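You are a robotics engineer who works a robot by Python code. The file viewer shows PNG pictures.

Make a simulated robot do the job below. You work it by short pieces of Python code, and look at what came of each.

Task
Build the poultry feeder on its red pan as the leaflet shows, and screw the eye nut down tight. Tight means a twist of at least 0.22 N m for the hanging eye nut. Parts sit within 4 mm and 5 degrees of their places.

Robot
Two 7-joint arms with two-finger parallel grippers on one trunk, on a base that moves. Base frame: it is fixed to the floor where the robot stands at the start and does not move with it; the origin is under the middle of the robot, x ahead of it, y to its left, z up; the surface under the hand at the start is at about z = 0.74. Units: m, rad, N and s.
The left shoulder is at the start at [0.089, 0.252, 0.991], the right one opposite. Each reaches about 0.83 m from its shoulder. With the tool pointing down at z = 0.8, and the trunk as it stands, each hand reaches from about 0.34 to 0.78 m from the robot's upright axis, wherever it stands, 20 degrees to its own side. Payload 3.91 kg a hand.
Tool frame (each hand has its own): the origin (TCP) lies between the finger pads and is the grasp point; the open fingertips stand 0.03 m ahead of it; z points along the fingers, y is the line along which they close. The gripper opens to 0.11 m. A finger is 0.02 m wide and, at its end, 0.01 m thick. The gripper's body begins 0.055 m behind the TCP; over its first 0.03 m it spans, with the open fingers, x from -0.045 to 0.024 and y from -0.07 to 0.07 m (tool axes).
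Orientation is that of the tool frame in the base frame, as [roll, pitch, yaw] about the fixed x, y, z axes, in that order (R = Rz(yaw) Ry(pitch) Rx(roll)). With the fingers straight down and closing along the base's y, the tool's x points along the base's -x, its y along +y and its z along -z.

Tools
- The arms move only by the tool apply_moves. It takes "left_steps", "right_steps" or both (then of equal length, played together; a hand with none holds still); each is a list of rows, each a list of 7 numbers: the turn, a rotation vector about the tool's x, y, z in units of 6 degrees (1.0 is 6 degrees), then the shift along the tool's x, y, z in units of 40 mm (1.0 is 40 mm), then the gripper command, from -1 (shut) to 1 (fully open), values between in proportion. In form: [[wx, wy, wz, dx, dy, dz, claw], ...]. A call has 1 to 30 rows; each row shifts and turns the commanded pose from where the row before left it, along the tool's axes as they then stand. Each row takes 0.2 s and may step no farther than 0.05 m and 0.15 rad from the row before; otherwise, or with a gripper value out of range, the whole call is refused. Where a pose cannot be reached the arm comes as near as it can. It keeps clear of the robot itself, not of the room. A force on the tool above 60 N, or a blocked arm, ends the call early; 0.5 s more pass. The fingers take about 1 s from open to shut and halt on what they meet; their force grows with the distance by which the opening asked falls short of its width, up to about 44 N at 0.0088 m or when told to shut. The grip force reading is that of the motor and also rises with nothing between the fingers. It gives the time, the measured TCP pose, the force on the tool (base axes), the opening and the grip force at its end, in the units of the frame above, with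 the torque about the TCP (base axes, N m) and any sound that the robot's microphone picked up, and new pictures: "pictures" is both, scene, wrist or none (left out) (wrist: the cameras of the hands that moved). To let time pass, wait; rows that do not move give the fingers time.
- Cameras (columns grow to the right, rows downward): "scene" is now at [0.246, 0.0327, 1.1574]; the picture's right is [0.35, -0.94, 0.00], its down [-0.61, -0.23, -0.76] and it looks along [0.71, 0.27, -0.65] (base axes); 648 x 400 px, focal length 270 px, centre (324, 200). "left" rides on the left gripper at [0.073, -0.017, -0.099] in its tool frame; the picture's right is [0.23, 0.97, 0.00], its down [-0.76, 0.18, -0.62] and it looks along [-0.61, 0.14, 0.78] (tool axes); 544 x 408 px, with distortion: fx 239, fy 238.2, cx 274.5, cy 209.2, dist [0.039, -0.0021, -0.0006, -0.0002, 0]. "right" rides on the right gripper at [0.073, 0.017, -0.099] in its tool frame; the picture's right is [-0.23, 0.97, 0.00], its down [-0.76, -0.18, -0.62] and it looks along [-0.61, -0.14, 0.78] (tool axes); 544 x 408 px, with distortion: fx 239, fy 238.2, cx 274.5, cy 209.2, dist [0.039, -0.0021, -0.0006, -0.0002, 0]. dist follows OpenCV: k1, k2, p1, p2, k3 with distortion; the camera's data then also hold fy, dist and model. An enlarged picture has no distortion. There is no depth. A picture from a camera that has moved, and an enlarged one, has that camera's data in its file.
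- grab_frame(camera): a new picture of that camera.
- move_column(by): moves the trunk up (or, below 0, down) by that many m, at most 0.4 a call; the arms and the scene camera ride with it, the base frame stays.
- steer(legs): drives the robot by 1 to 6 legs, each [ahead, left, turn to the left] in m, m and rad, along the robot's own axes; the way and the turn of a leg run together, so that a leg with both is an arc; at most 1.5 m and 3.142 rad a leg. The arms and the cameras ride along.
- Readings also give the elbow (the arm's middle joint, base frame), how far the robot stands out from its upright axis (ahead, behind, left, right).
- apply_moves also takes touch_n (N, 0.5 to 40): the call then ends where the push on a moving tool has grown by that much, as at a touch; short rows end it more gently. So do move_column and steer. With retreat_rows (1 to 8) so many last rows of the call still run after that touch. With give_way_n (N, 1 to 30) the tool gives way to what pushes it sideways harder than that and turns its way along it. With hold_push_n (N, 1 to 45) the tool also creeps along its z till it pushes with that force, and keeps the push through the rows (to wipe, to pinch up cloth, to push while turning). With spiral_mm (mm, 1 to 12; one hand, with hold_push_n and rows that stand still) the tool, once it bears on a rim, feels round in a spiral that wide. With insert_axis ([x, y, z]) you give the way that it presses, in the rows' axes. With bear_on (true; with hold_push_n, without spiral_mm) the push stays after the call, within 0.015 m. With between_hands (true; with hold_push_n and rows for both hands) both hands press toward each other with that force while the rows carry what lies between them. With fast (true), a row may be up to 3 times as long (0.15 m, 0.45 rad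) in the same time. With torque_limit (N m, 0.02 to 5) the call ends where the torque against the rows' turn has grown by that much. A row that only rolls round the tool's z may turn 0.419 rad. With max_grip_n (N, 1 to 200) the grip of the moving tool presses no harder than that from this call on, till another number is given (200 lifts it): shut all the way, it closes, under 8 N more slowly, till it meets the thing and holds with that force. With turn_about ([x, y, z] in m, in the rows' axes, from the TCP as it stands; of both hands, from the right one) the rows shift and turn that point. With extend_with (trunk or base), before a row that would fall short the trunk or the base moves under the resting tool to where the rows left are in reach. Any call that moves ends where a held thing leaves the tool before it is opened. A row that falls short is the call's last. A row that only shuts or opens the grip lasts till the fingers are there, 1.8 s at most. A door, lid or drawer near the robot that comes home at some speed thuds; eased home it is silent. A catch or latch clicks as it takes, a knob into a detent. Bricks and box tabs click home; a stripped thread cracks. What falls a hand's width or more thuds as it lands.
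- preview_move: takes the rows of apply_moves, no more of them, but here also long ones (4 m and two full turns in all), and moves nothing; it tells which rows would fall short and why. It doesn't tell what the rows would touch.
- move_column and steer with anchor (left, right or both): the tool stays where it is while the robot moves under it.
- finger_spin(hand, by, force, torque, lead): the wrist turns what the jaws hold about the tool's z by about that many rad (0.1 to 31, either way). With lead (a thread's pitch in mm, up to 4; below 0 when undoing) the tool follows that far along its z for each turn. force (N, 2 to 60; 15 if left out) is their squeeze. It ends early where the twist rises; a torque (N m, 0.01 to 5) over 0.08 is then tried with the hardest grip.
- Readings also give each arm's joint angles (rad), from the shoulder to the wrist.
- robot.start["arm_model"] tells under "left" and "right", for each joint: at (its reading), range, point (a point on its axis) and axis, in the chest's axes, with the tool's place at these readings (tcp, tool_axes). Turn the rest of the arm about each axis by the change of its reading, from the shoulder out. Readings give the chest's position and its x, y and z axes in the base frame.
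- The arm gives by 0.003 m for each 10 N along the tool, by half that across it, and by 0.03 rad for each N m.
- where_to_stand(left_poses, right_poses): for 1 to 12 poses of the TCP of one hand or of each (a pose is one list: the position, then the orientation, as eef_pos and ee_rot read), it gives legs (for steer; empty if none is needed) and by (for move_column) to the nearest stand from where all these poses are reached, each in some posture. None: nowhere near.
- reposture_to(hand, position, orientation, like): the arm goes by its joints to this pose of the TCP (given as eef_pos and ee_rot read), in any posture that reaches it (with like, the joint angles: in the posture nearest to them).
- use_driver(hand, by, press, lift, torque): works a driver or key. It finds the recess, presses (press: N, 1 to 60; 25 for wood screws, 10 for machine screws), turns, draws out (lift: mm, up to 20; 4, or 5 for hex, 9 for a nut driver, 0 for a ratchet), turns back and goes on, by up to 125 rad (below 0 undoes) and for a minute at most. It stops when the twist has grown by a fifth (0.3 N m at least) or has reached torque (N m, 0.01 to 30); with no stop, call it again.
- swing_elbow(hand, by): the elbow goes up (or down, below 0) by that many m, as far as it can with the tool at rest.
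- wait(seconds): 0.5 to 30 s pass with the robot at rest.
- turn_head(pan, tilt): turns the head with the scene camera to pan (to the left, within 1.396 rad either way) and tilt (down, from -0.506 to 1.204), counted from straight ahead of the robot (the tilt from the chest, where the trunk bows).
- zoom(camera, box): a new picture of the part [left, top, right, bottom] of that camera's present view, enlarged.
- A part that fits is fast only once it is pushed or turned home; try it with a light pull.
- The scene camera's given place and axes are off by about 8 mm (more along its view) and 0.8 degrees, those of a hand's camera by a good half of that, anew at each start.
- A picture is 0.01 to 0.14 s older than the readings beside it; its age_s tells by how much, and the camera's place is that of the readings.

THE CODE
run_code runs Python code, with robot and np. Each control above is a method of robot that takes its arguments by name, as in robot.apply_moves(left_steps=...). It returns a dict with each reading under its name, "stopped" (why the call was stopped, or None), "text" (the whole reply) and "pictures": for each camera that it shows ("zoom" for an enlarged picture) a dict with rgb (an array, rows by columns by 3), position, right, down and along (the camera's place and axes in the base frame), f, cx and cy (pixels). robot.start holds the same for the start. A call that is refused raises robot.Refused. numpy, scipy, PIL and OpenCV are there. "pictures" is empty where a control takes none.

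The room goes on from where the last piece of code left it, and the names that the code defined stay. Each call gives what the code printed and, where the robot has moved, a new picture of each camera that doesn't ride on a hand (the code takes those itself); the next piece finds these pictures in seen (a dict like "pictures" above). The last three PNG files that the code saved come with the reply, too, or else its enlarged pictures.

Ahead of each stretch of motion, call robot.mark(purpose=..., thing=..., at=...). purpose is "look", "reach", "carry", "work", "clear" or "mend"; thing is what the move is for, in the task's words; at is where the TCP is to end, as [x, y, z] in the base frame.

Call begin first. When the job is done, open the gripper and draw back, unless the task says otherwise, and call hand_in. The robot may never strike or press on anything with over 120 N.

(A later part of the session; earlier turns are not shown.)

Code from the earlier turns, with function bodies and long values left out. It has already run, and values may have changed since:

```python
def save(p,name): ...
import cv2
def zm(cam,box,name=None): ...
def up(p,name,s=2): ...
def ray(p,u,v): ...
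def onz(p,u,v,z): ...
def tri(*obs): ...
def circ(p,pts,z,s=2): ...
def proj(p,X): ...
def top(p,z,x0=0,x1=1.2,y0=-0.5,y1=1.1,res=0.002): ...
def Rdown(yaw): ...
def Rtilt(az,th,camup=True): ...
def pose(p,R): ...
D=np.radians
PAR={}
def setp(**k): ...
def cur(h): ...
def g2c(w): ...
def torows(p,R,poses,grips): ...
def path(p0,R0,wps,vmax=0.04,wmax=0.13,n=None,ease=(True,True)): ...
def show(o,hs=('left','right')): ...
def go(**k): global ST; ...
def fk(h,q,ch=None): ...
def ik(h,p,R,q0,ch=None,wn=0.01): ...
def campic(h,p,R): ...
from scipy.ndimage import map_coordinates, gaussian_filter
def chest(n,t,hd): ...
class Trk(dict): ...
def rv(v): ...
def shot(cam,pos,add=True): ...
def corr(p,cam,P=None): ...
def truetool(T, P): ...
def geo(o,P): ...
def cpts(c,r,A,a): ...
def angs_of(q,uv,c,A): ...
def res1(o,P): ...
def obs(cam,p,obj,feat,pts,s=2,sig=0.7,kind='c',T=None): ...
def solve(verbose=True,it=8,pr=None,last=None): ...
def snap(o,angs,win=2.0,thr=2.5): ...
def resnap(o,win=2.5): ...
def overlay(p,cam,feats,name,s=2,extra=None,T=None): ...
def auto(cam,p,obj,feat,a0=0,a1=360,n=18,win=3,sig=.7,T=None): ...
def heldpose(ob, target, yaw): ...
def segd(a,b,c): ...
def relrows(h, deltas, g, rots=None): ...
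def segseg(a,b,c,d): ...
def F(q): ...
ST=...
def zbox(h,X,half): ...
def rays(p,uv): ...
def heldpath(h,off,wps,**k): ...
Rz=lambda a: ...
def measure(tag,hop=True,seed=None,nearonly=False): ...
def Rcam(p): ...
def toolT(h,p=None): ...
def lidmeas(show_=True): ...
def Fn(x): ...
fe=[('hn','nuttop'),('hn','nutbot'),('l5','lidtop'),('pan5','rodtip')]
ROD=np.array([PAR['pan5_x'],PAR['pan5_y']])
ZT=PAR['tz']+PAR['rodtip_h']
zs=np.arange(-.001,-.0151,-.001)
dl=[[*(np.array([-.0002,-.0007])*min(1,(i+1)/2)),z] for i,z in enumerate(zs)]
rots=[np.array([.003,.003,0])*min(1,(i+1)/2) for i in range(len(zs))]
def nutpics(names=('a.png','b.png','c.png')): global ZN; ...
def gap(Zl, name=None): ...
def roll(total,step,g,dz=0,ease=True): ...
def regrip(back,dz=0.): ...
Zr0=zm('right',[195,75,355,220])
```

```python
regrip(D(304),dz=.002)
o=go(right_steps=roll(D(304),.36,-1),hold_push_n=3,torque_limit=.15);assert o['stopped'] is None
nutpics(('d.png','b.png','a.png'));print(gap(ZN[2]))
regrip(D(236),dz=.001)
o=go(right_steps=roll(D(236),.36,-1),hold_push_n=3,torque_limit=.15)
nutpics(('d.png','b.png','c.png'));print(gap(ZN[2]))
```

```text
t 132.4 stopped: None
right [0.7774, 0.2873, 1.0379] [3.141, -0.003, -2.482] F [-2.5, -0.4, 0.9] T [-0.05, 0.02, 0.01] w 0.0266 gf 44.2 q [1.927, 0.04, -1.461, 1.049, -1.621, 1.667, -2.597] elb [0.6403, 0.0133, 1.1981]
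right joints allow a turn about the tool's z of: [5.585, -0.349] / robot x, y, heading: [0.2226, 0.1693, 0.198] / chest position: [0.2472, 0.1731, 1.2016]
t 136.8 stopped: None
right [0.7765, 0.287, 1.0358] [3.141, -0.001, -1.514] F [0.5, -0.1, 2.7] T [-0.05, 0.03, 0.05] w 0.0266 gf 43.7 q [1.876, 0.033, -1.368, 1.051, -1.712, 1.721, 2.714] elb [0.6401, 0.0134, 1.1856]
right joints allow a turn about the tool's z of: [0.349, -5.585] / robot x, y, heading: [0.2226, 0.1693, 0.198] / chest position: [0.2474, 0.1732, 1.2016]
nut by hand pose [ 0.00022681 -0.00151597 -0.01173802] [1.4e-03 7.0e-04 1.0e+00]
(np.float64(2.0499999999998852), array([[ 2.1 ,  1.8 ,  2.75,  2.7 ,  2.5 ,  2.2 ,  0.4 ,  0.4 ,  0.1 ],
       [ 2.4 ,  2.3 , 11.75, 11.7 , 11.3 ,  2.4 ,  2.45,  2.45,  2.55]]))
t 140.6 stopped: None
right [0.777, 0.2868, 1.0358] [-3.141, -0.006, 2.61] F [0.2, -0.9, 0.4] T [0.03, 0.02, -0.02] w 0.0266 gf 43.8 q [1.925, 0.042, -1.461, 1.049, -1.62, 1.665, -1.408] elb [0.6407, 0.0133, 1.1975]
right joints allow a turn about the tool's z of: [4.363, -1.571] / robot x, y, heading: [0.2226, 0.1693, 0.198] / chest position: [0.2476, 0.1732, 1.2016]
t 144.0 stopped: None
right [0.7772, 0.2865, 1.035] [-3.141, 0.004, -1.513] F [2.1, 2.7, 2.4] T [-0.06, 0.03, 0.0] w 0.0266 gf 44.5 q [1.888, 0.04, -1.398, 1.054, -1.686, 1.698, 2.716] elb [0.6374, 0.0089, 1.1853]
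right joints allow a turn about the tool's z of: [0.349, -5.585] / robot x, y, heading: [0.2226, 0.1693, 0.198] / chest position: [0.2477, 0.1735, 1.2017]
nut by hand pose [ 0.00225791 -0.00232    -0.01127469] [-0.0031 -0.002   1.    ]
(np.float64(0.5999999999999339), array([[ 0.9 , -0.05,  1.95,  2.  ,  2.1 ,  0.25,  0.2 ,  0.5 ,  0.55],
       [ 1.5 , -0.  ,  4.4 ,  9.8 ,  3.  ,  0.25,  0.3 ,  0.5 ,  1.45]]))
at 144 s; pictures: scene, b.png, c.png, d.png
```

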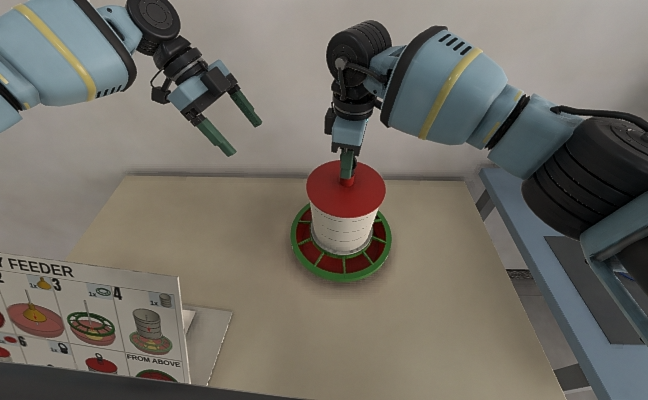

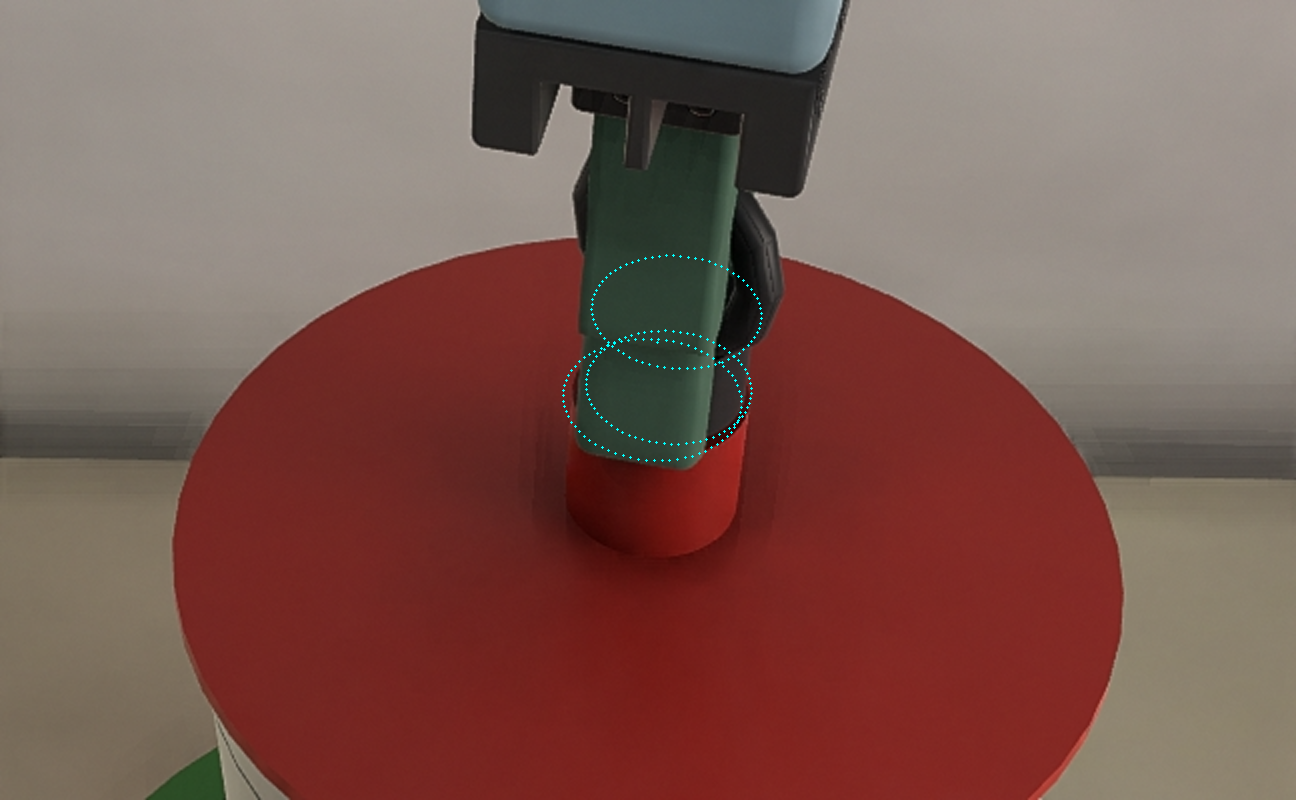

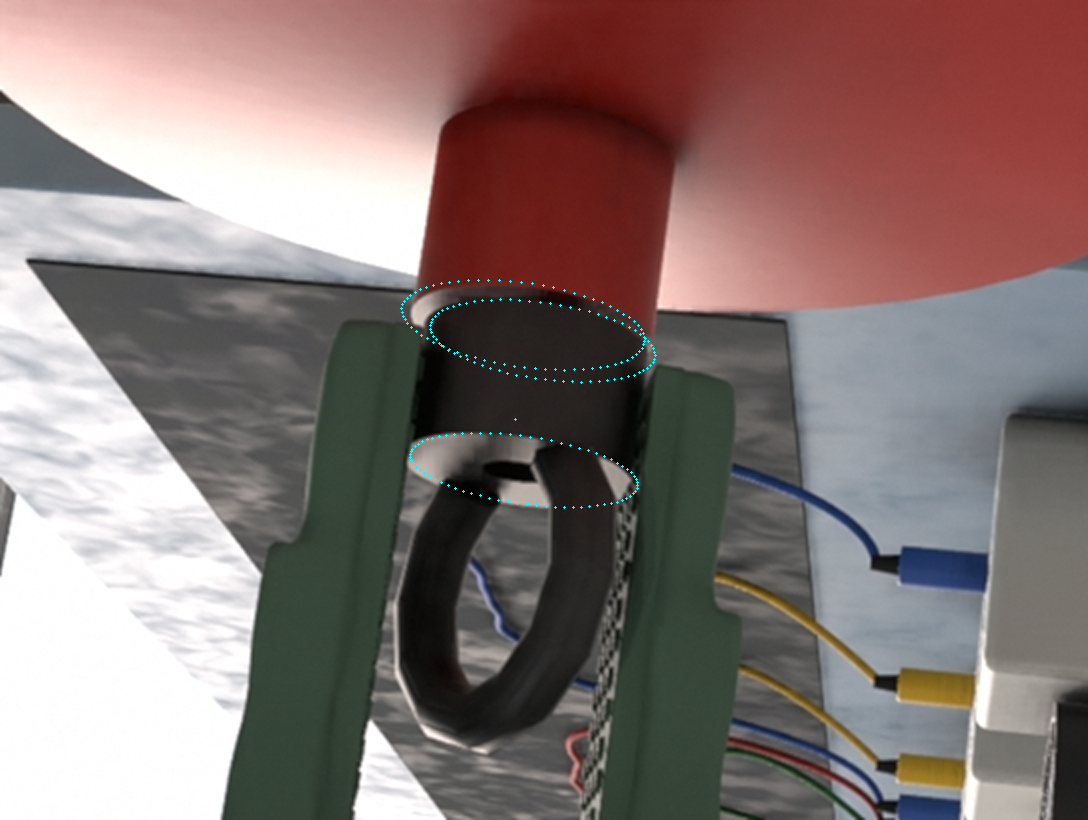

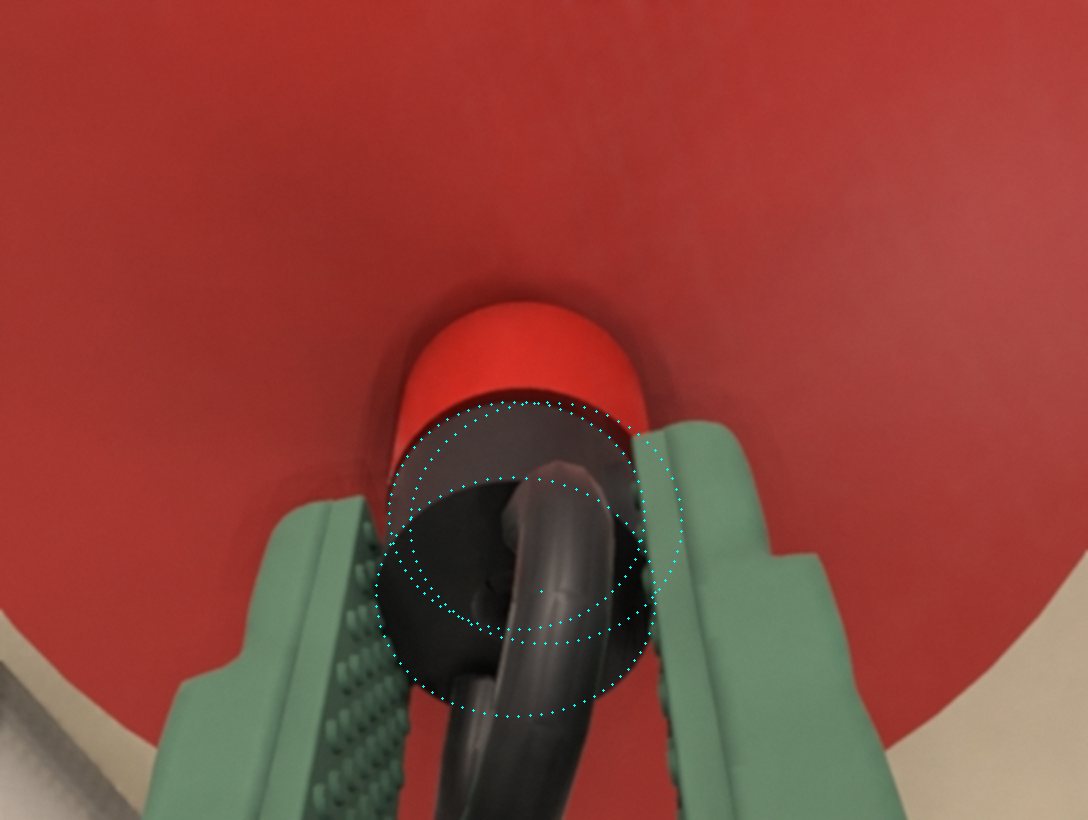

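```python
p0,R0=cur('right');sh=R0.T@np.array([-.0008,.001,.001])/.04
rows=[[0,0,0,*map(float,sh),g2c(.054)],[0,0,0,0,0,0,g2c(.054)]]+roll(-D(304),.41,g2c(.054))+[[0,0,0,0,0,0,-1]]
o=go(right_steps=rows,max_grip_n=200);assert o['stopped'] is None and .0255<o['right_grip_width']<.028
Sb=zm('scene',[270,150,430,290])
st=[.18]+[.36]*8+[.25]+[.18]*3+[.12]*13;st.append(D(304)-sum(st));print(st[-1],len(st))
o=go(right_steps=[[0,0,a/D(6),0,0,0,-1] for a in st],hold_push_n=4,torque_limit=.13)
nutpics(('d.png','b.png','c.png'));print(gap(ZN[2]));up(zm('left',[230,170,321,238]),'c.png')
```

```text
t 148.2 stopped: None
right [0.7775, 0.2875, 1.0338] [-3.141, 0.001, -2.483] F [0.9, -0.2, 0.5] T [0.03, -0.04, 0.01] w 0.0266 gf 44.1 q [1.936, 0.042, -1.487, 1.052, -1.602, 1.649, -2.592] elb [0.6382, 0.0102, 1.202]
right joints allow a turn about the tool's z of: [5.585, -0.349] / robot x, y, heading: [0.2226, 0.1693, 0.198] / chest position: [0.2476, 0.1731, 1.2016]
-0.10419907393723804 27
t 154.3 stopped: None
right [0.7777, 0.2874, 1.033] [-3.141, -0.001, -1.518] F [-0.2, -0.5, 3.9] T [-0.07, 0.04, -0.05] w 0.0266 gf 44.1 q [1.899, 0.038, -1.421, 1.051, -1.669, 1.686, 2.723] elb [0.6403, 0.0133, 1.1913]
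right joints allow a turn about the tool's z of: [0.349, -5.585] / robot x, y, heading: [0.2226, 0.1693, 0.198] / chest position: [0.2473, 0.1731, 1.2017]
nut by hand pose [ 0.00094145 -0.00200462 -0.01232485] [3.e-04 7.e-04 1.e+00]
(np.float64(5.69999999999915), array([[0.8 , 0.9 , 0.85, 0.85, 0.8 , 0.8 , 0.9 , 0.95, 1.2 ],
       [9.4 , 9.05, 4.05, 6.55, 8.7 , 7.5 , 1.  , 1.  , 6.8 ]]))
at 154 s; pictures: scene, b.png, d.png, c.png
```

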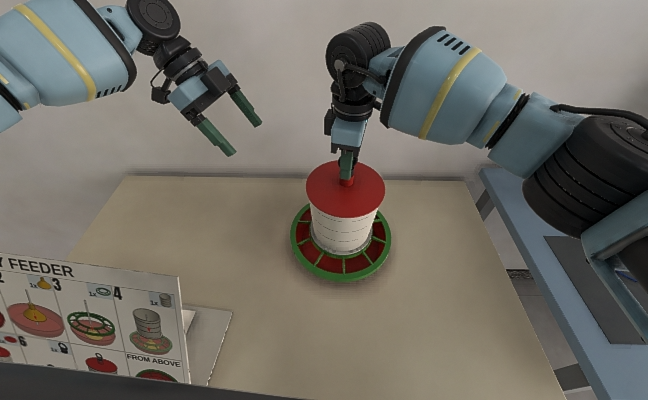

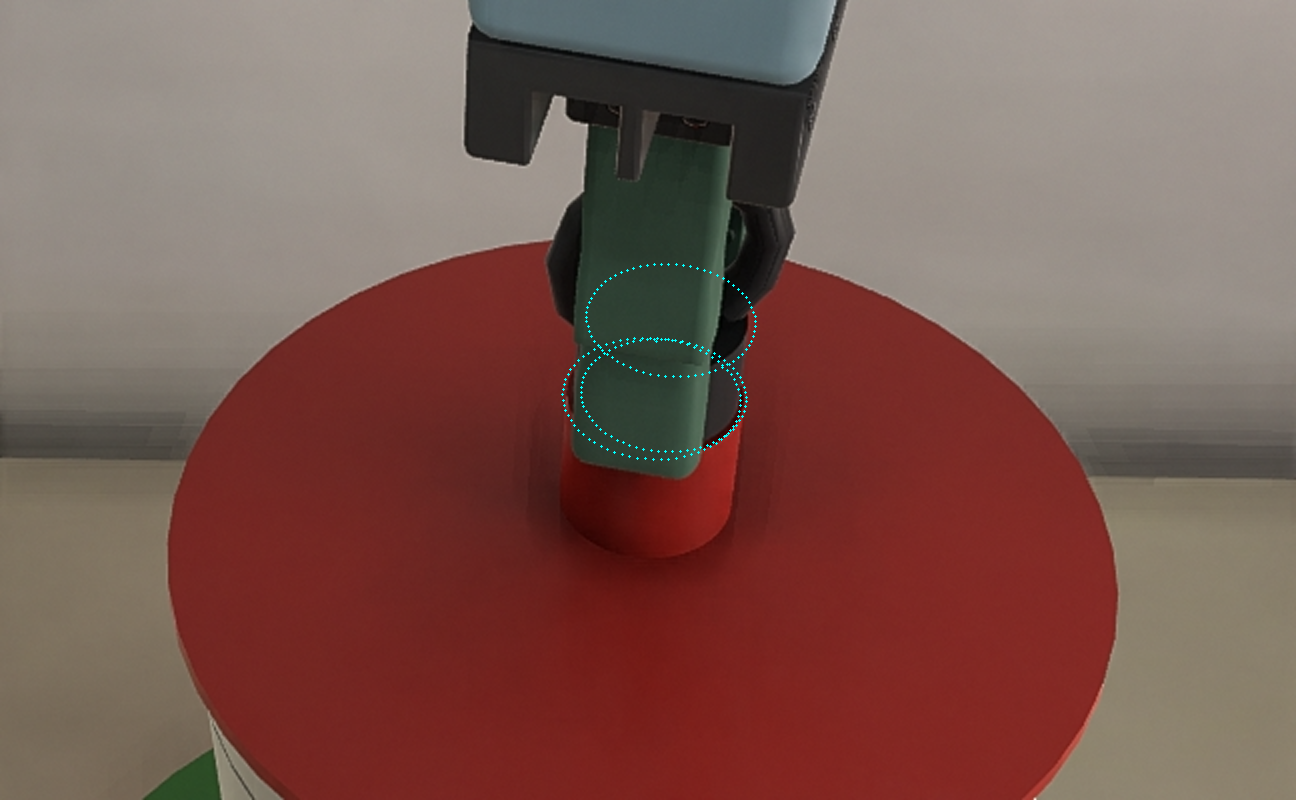

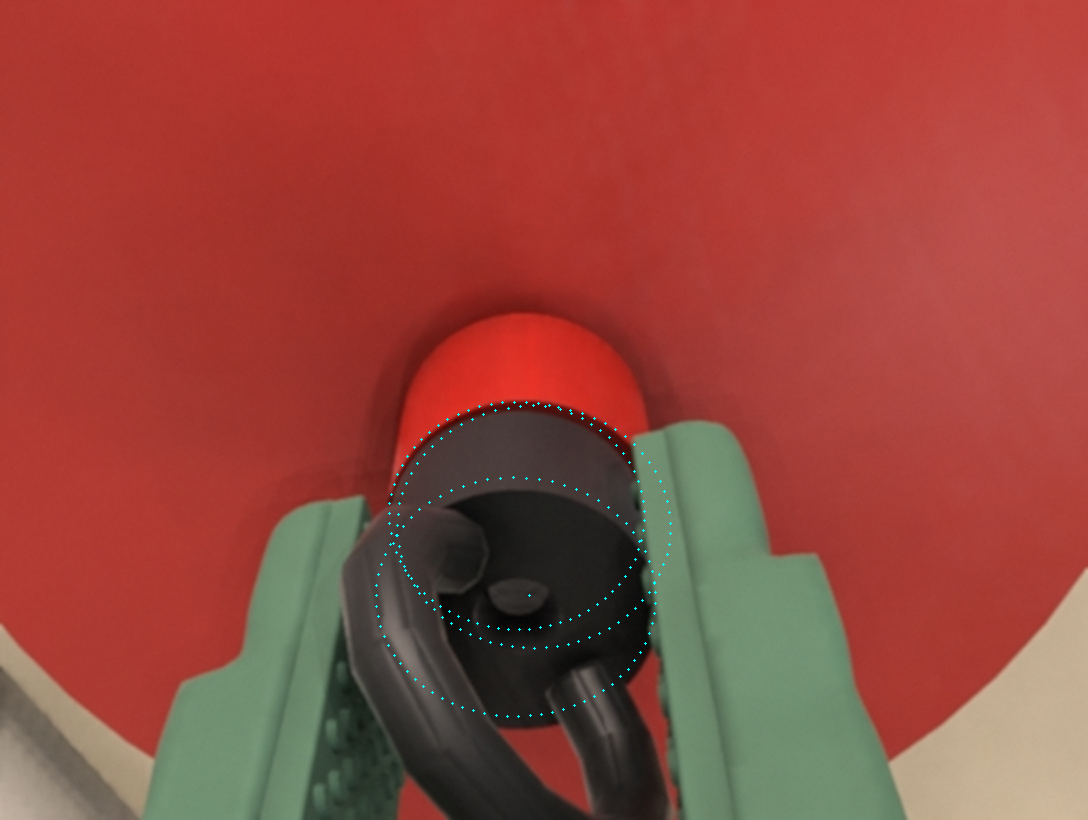

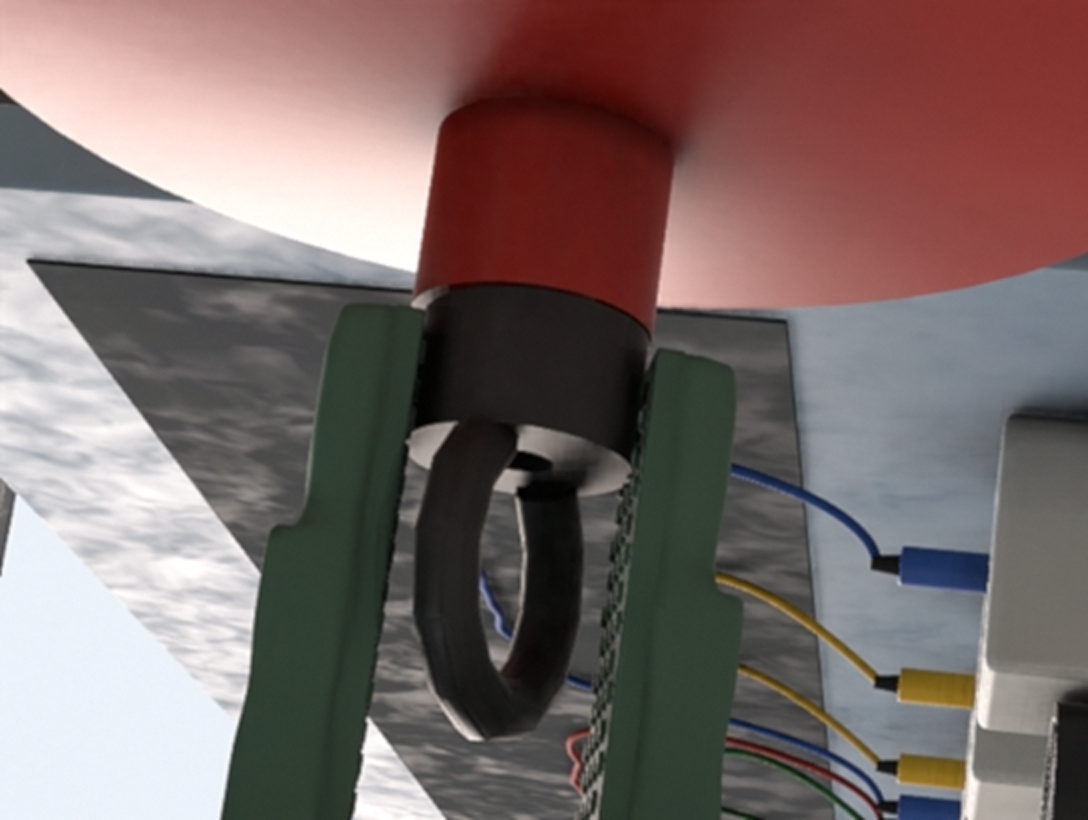

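```python
print({k:v for k,v in ST.items() if k.startswith('right')})
a=robot.zoom(camera='left',box=[230,170,321,238])
b=robot.zoom(camera='scene',box=[270,150,430,290])
from PIL import Image
Image.fromarray(a['pictures']['zoom']['rgb']).save('a.png')
Image.fromarray(b['pictures']['zoom']['rgb']).save('b.png')
Sb0=b['pictures']['zoom']
```

```text
{'right_eef_pos': [0.7777, 0.2874, 1.033], 'right_ee_rot': [-3.141, -0.001, -1.518], 'right_force': [-0.2, -0.5, 3.9], 'right_ft_torque': [-0.07, 0.04, -0.05], 'right_grip_width': 0.0266, 'right_grip_force': 44.1, 'right_joint angles': [1.899, 0.038, -1.421, 1.051, -1.669, 1.686, 2.723], 'right_elbow': [0.6403, 0.0133, 1.1913], "right joints allow a turn about the tool's z of": [0.349, -5.585]}
at 154 s; pictures: a.png, b.png
```

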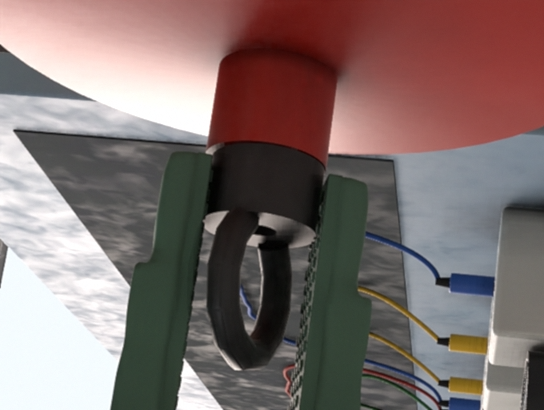

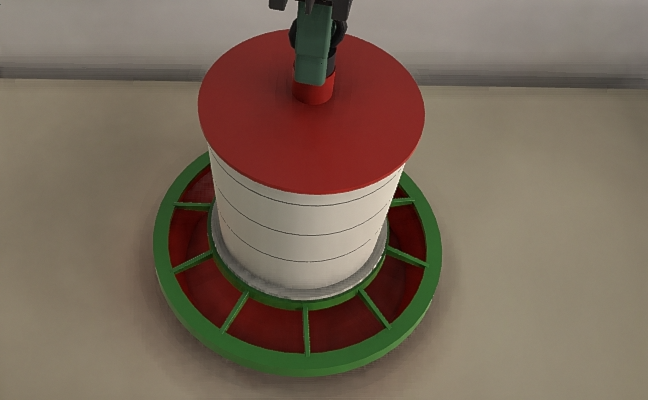

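```python
robot.mark(purpose='work',thing='eye nut',at=[0.7777,0.2874,1.035])
regrip(D(208),dz=0.002)
print({k:v for k,v in ST.items() if k.startswith('right')})
zm('left',[230,170,321,238],'a.png');Sb1=zm('scene',[270,150,430,290],'b.png');zm('right',[195,75,355,220],'c.png');
```

```text
t 157.8 stopped: None
right [0.7757, 0.2888, 1.031] [-3.141, -0.007, 2.122] F [-1.3, -0.2, 0.5] T [0.04, 0.01, -0.01] w 0.0266 gf 44.1 q [1.927, 0.045, -1.477, 1.056, -1.611, 1.649, -0.913] elb [0.6425, 0.0108, 1.1994]
right joints allow a turn about the tool's z of: [3.84, -2.094] / robot x, y, heading: [0.2226, 0.1693, 0.198] / chest position: [0.2476, 0.1731, 1.2016]
{'right_eef_pos': [0.7757, 0.2888, 1.031], 'right_ee_rot': [-3.141, -0.007, 2.122], 'right_force': [-1.3, -0.2, 0.5], 'right_ft_torque': [0.04, 0.01, -0.01], 'right_grip_width': 0.0266, 'right_grip_force': 44.1, 'right_joint angles': [1.927, 0.045, -1.477, 1.056, -1.611, 1.649, -0.913], 'right_elbow': [0.6425, 0.0108, 1.1994], "right joints allow a turn about the tool's z of": [3.84, -2.094]}
at 158 s; pictures: scene, a.png, b.png, c.png
```

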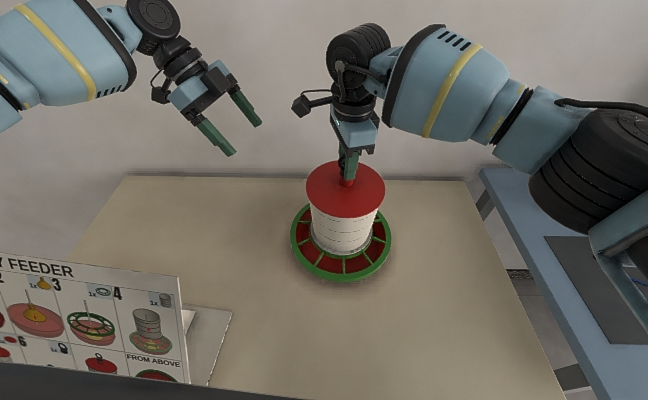

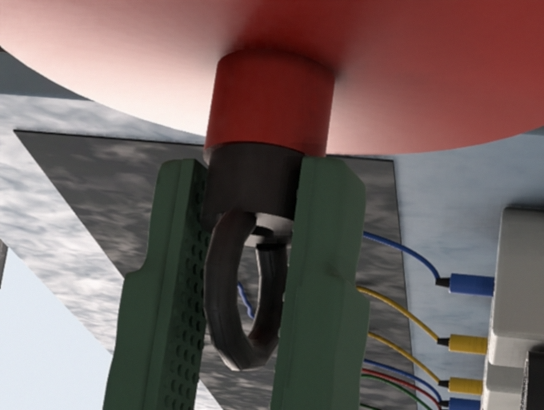

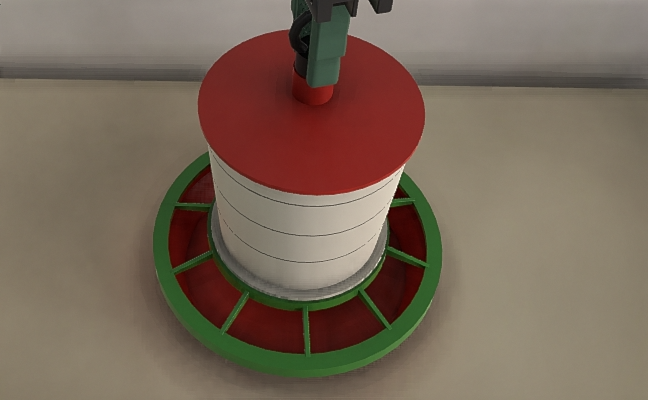

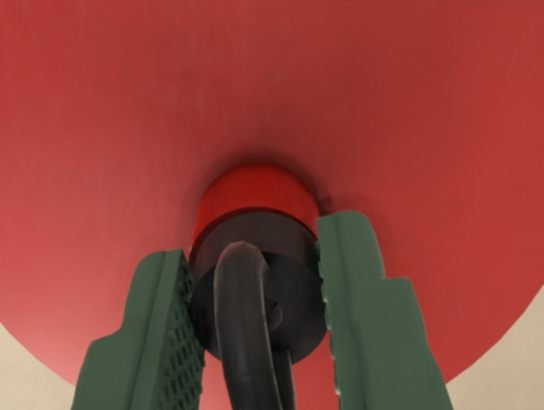

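```python
robot.mark(purpose='work',thing='eye nut',at=[0.7765,0.2883,1.030])
rows=roll(1.74,0.06,-1)
print(len(rows))
o=go(right_steps=rows,hold_push_n=12,torque_limit=0.27)
print(o['text'])
zm('left',[230,170,321,238],'a.png');Sb2=zm('scene',[270,150,430,290],'b.png');zm('right',[195,75,355,220],'c.png');
```

```text
30
t 164.7 stopped: stopped in row 26 (right hand): the torque grew by the amount asked; the commanded pose is now the measured one
right [0.7781, 0.288, 1.0308] [3.141, -0.007, 0.622] F [-0.7, -1.0, 1.2] T [0.26, 0.13, 0.05] w 0.0266 gf 43.7 q [1.92, 0.042, -1.464, 1.051, -1.632, 1.656, 0.583] elb [0.6397, 0.0107, 1.1971]
right joints allow a turn about the tool's z of: [2.443, -3.491] / robot x, y, heading: [0.2226, 0.1693, 0.198] / chest position: [0.2476, 0.1732, 1.2014] / stopped in row 26 (right hand): the torque grew by the amount asked; the commanded pose is now the measured one
t: 164.7
left_eef_pos: [0.7534, 0.5039, 1.0812]
left_ee_rot: [3.137, 0.606, 1.534]
left_force: [-0.4, 0.5, 0.1]
left_ft_torque: [0.03, -0.03, -0.01]
left_grip_width: 0.0898
left_grip_force: 0.0
left_joint angles: [2.021, 0.675, -1.614, 1.131, 2.222, -1.482, -1.365]
left_elbow: [0.4506, 0.6607, 1.2205]
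right_eef_pos: [0.7781, 0.288, 1.0308]
right_ee_rot: [3.141, -0.007, 0.622]
right_force: [-0.7, -1.0, 1.2]
right_ft_torque: [0.26, 0.13, 0.05]
right_grip_width: 0.0266
right_grip_force: 43.7
right_joint angles: [1.92, 0.042, -1.464, 1.051, -1.632, 1.656, 0.583]
right_elbow: [0.6397, 0.0107, 1.1971]
right joints allow a turn about the tool's z of: [2.443, -3.491]
trunk travel left (down, up): [-0.452, 0.062]
robot x, y, heading: [0.2226, 0.1693, 0.198]
stands out: [0.667, 0.28, 0.502, 0.313]
chest position: [0.2476, 0.1732, 1.2014]
chest axes: [[0.9194, 0.1852, -0.3468], [-0.1975, 0.9803, 0.0001], [0.34, 0.0684, 0.9379]]
head pan, tilt: [0.099, 0.852]
stopped in row 26 (right hand): the torque grew by the amount asked; the commanded pose is now the measured one
at 165 s; pictures: scene, a.png, b.png, c.png
```

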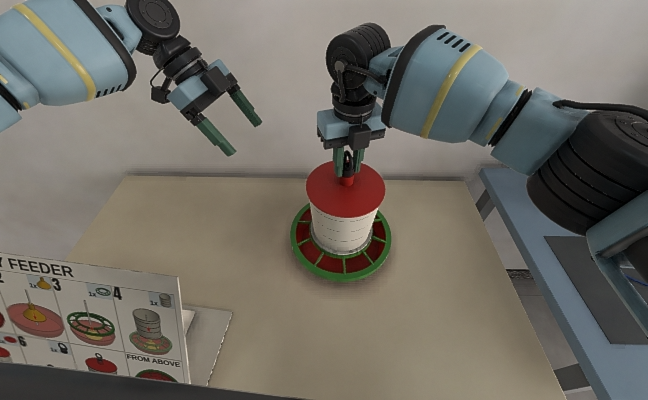

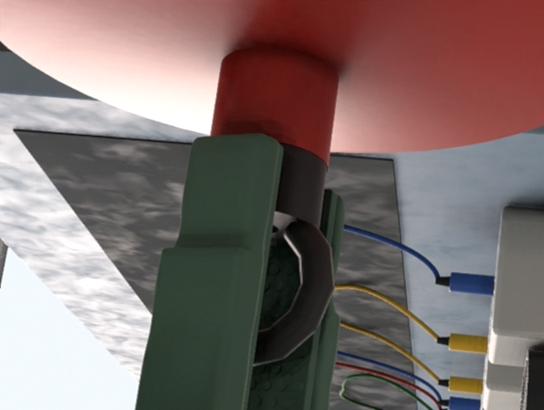

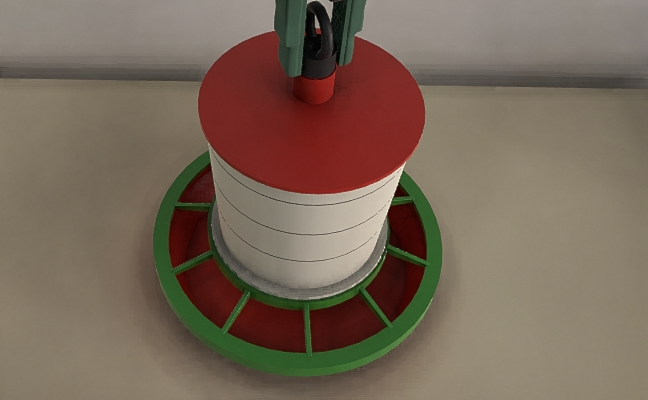

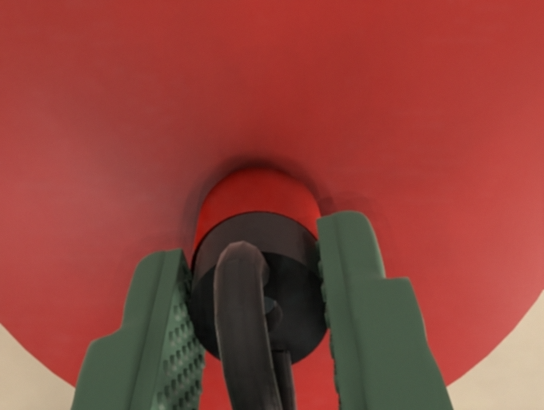

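```python
A=Sb1['rgb'].astype(float);B=Sb2['rgb'].astype(float)
g=lambda x:x.mean(2)
im=np.stack([g(A),g(B),g(B)],2);im=np.clip(im*1.6,0,255).astype(np.uint8)
Image.fromarray(cv2.resize(im[:,120:480],None,fx=2.5,fy=2.5,interpolation=cv2.INTER_CUBIC)).save('a.png')
o=robot.preview_move(right_steps=roll(0.3,0.02,-1));print(o['text'][:300])
```

```text
every row is in reach
at 165 s; pictures: scene, a.png
```

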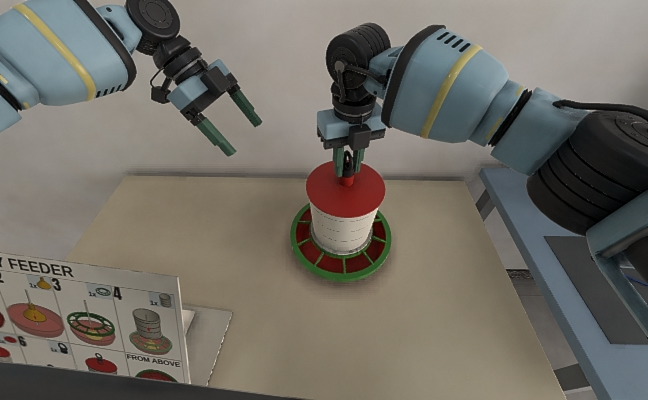

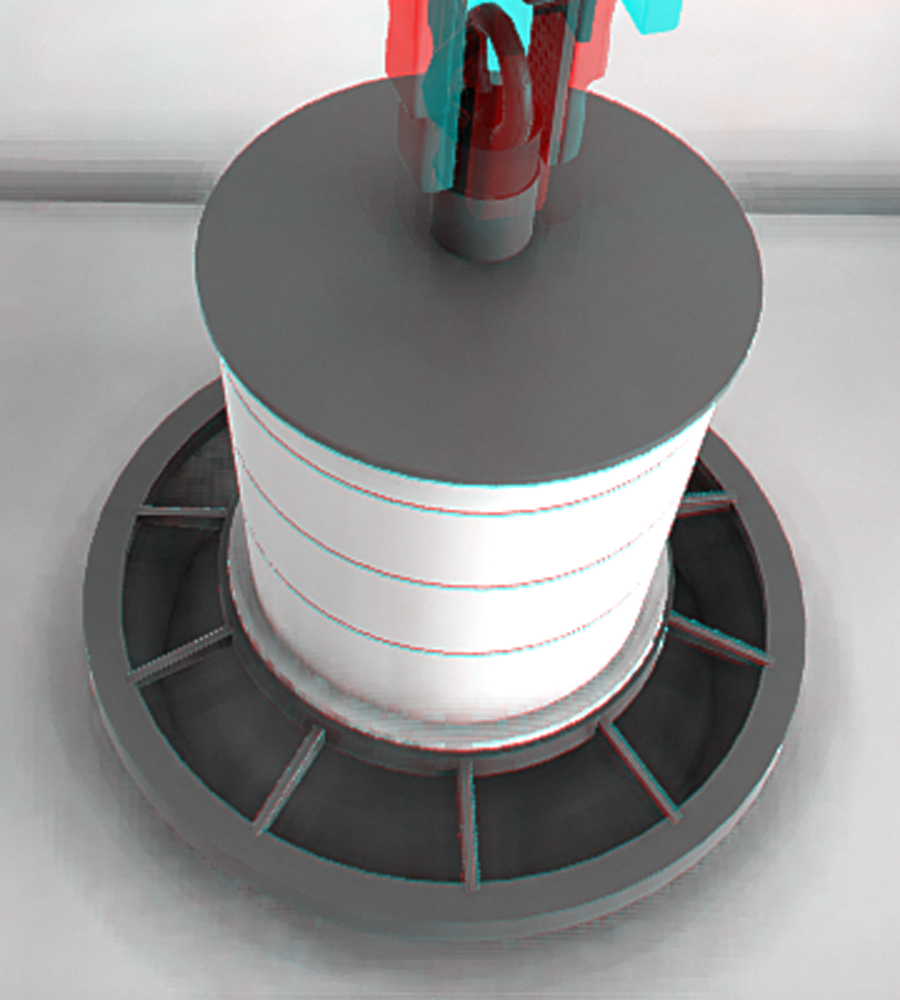

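```python
robot.mark(purpose='work',thing='eye nut',at=[0.7778,0.288,1.030])
rows=[[0,0,0,0,0,0,-1]]*3+roll(0.45,0.025,-1,ease=False)
o=go(right_steps=rows,hold_push_n=15,torque_limit=0.33)
print(o['text'][-700:])
zm('left',[230,170,321,238],'a.png');Sb3=zm('scene',[270,150,430,290],'b.png');zm('right',[195,75,355,220],'c.png');
```

```text
t 171.8 stopped: stopped in row 21 (right hand): the torque grew by the amount asked; the commanded pose is now the measured one
right [0.78, 0.2888, 1.0299] [-3.141, -0.008, 0.219] F [-1.1, -1.8, 0.6] T [0.28, -0.02, 0.07] w 0.0261 gf 44.1 q [1.915, 0.04, -1.461, 1.051, -1.642, 1.656, 0.986] elb [0.6408, 0.0079, 1.1943]
right joints allow a turn about the tool's z of: [1.92, -3.84] / robot x, y, heading: [0.2226, 0.1694, 0.198] / chest position: [0.2478, 0.1733, 1.2013] / stopped in row 21 (right hand): the torque grew by the amount asked; the commanded pose is now the measured one
 0.219]
right_force: [-1.1, -1.8, 0.6]
right_ft_torque: [0.28, -0.02, 0.07]
right_grip_width: 0.0261
right_grip_force: 44.1
right_joint angles: [1.915, 0.04, -1.461, 1.051, -1.642, 1.656, 0.986]
right_elbow: [0.6408, 0.0079, 1.1943]
right joints allow a turn about the tool's z of: [1.92, -3.84]
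trunk travel left (down, up): [-0.452, 0.062]
robot x, y, heading: [0.2226, 0.1694, 0.198]
stands out: [0.671, 0.28, 0.502, 0.312]
chest position: [0.2478, 0.1733, 1.2013]
chest axes: [[0.9193, 0.1852, -0.3472], [-0.1975, 0.9803, 0.0], [0.3403, 0.0686, 0.9378]]
head pan, tilt: [0.099, 0.852]
stopped in row 21 (right hand): the torque grew by the amount asked; the commanded pose is now the measured one
at 172 s; pictures: scene, a.png, b.png, c.png
```

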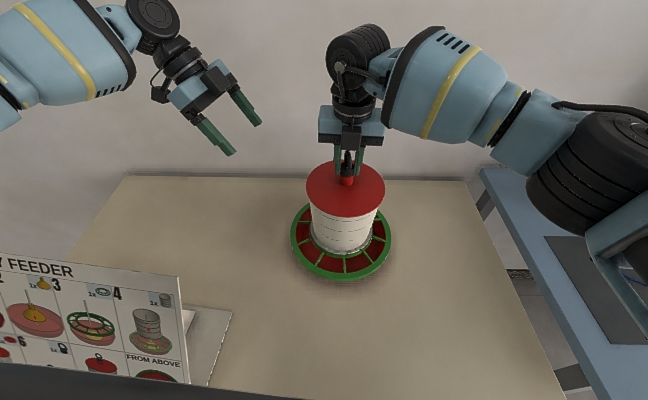

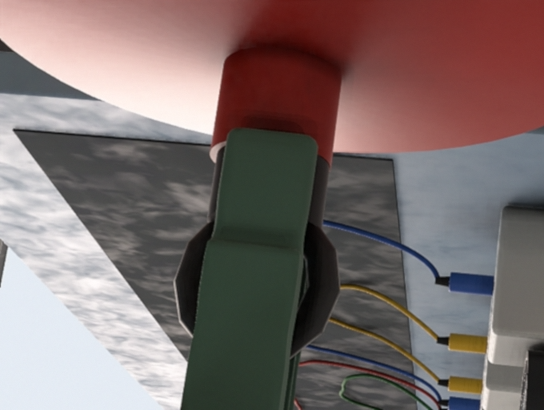

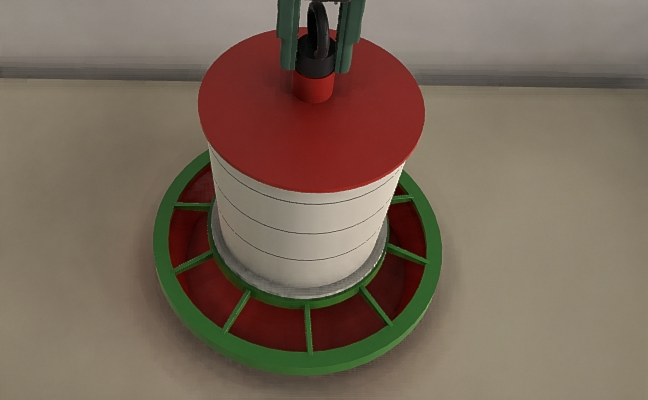

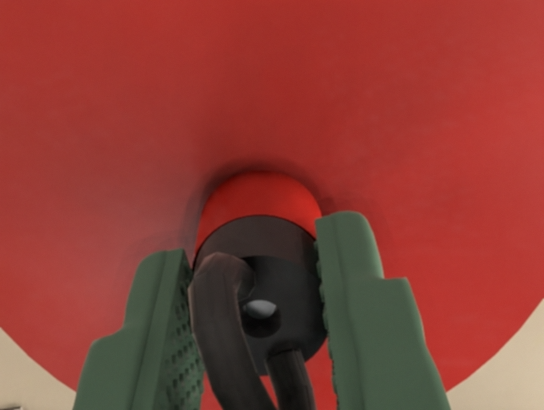

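```python
p=zm('scene',[293,135,401,202]);
im=p['rgb'].astype(float);im=np.clip((im/255)**0.6*255,0,255).astype(np.uint8)
Image.fromarray(cv2.resize(im[120:340,220:430],None,fx=4,fy=4,interpolation=cv2.INTER_CUBIC)).save('a.png')
p2=zm('right',[230,110,321,178]);im=p2['rgb'].astype(float);im=np.clip((im/255)**0.6*255,0,255).astype(np.uint8)
Image.fromarray(cv2.resize(im,None,fx=1.6,fy=1.6,interpolation=cv2.INTER_CUBIC)).save('b.png')
p3=zm('left',[230,170,321,238]);im=p3['rgb'].astype(float);im=np.clip((im/255)**0.6*255,0,255).astype(np.uint8)
Image.fromarray(cv2.resize(im[20:260,150:400],None,fx=3.5,fy=3.5,interpolation=cv2.INTER_CUBIC)).save('c.png')
print(p['position'],p['f'])
```

```text
[0.3835 0.2098 1.3623] 1609.5
at 172 s; pictures: a.png, b.png, c.png
```

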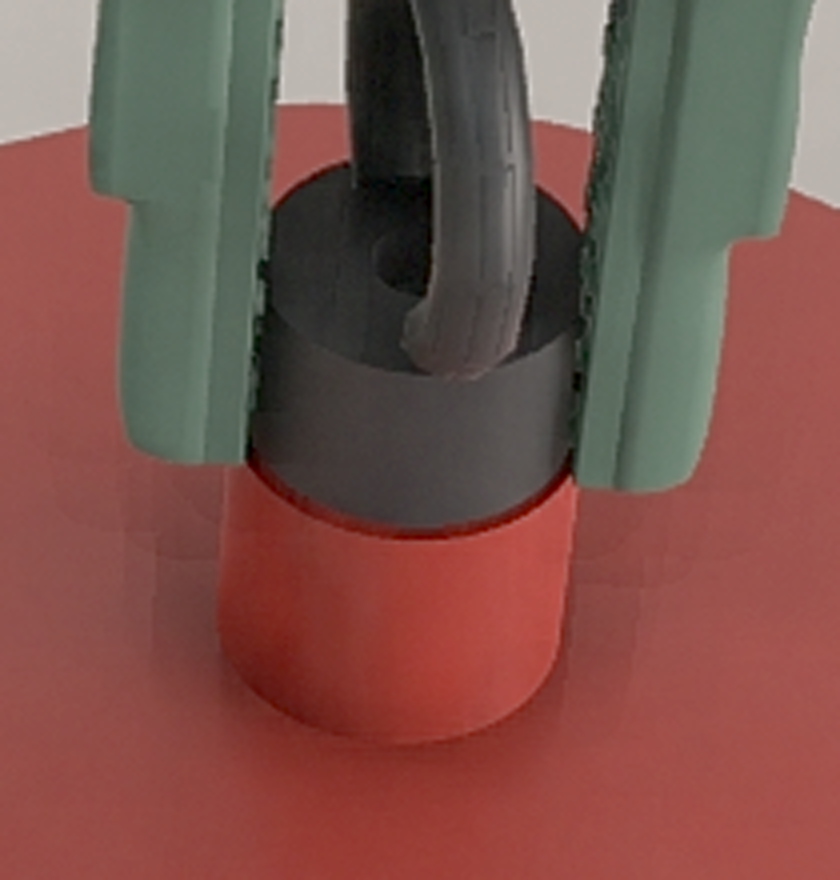

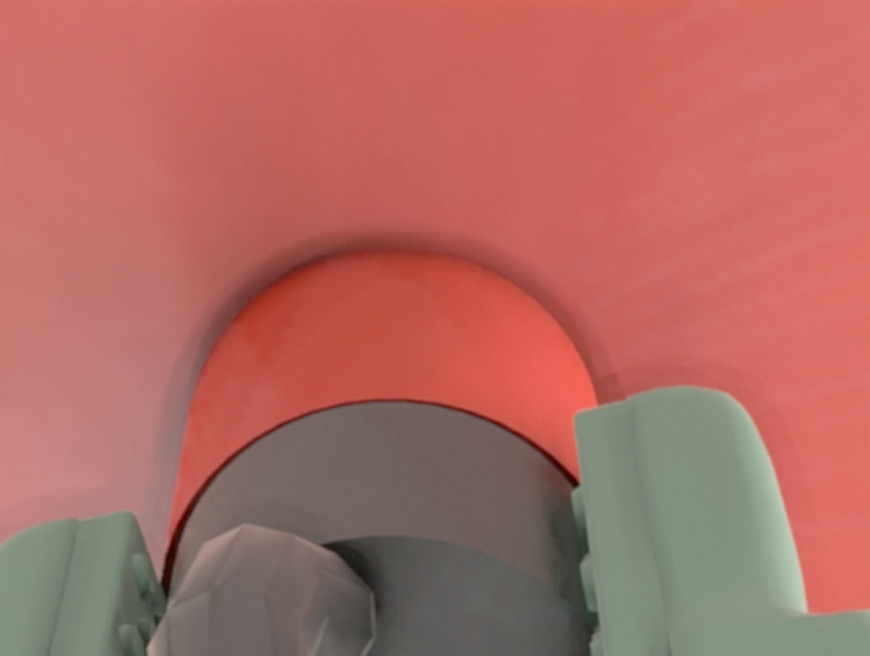

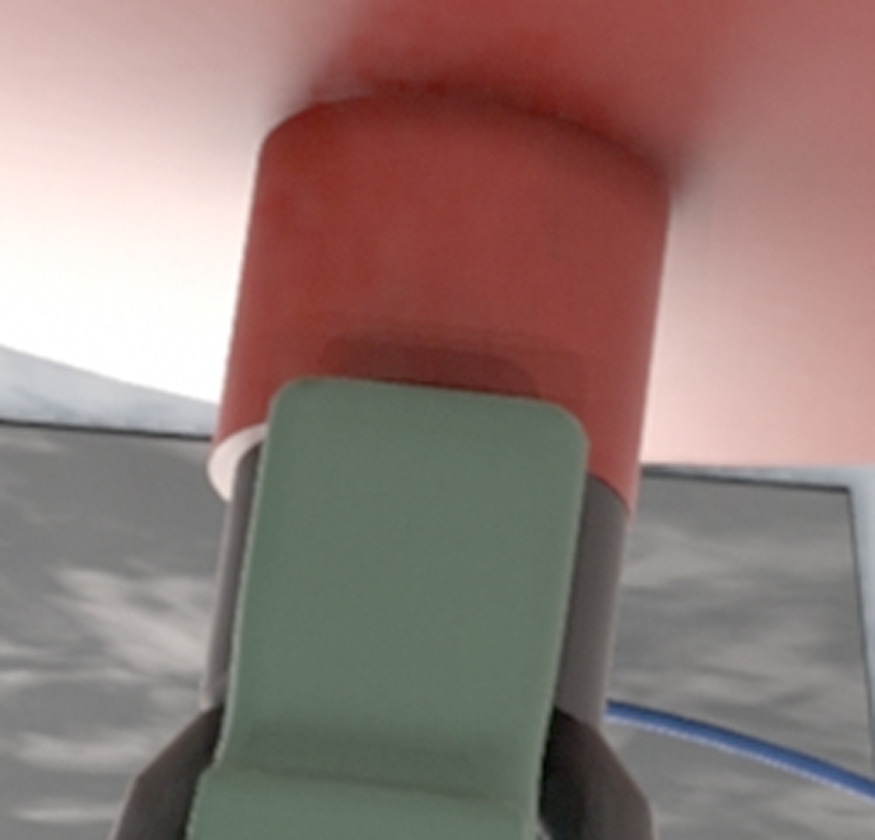

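```python
p0=np.array(ST['right_eef_pos'])
offs=[(0,0,.008),(0,0,.028),(0,0,.052),(-.002,-.004,.074),(-.010,-.020,.090),(-.022,-.045,.098),(-.034,-.072,.100),(-.042,-.090,.100),(-.045,-.097,.100)]
rows=[[0,0,0,0,0,0,g2c(.06)]]+relrows('right',offs,g2c(.06))
for r in rows: print(np.round(r,2))
pv=robot.preview_move(right_steps=rows)['text'];print(pv)
assert 'every row' in pv
robot.mark(purpose='clear',thing='eye nut',at=(p0+offs[-1]).tolist())
o=go(right_steps=rows)
print([k for k in o if 'sound' in k.lower()], [l for l in o['text'].split('\n') if 'sound' in l or 'hear' in l])
zm('left',[230,170,321,238],'a.png');Sb4=zm('scene',[270,130,430,290],'b.png');up(robot.grab_frame(camera='left')['pictures']['left'],'c.png')
```

```text
[0.   0.   0.   0.   0.   0.   0.09]
[ 0.    0.    0.    0.   -0.   -0.2   0.09]
[ 0.    0.    0.    0.   -0.   -0.5   0.09]
[ 0.    0.    0.    0.   -0.   -0.6   0.09]
[ 0.    0.    0.   -0.07  0.09 -0.55  0.09]
[ 0.    0.    0.   -0.28  0.35 -0.4   0.09]
[ 0.    0.    0.   -0.43  0.54 -0.2   0.09]
[ 0.    0.    0.   -0.44  0.59 -0.05  0.09]
[ 0.    0.    0.   -0.29  0.4  -0.    0.09]
[ 0.    0.    0.   -0.11  0.15 -0.    0.09]
every row is in reach
t 174.7 stopped: None
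right [0.7342, 0.1903, 1.1287] [-3.141, -0.008, 0.219] F [0.4, -0.2, -0.9] T [0.0, 0.01, 0.01] w 0.0599 gf 0.0 q [2.119, 0.372, -1.471, 1.517, -1.407, 1.744, 1.147] elb [0.644, -0.0996, 1.259]
right joints allow a turn about the tool's z of: [1.92, -4.014] / robot x, y, heading: [0.2226, 0.1693, 0.198] / chest position: [0.2478, 0.1733, 1.2015]
[] []
at 175 s; pictures: scene, a.png, b.png, c.png
```

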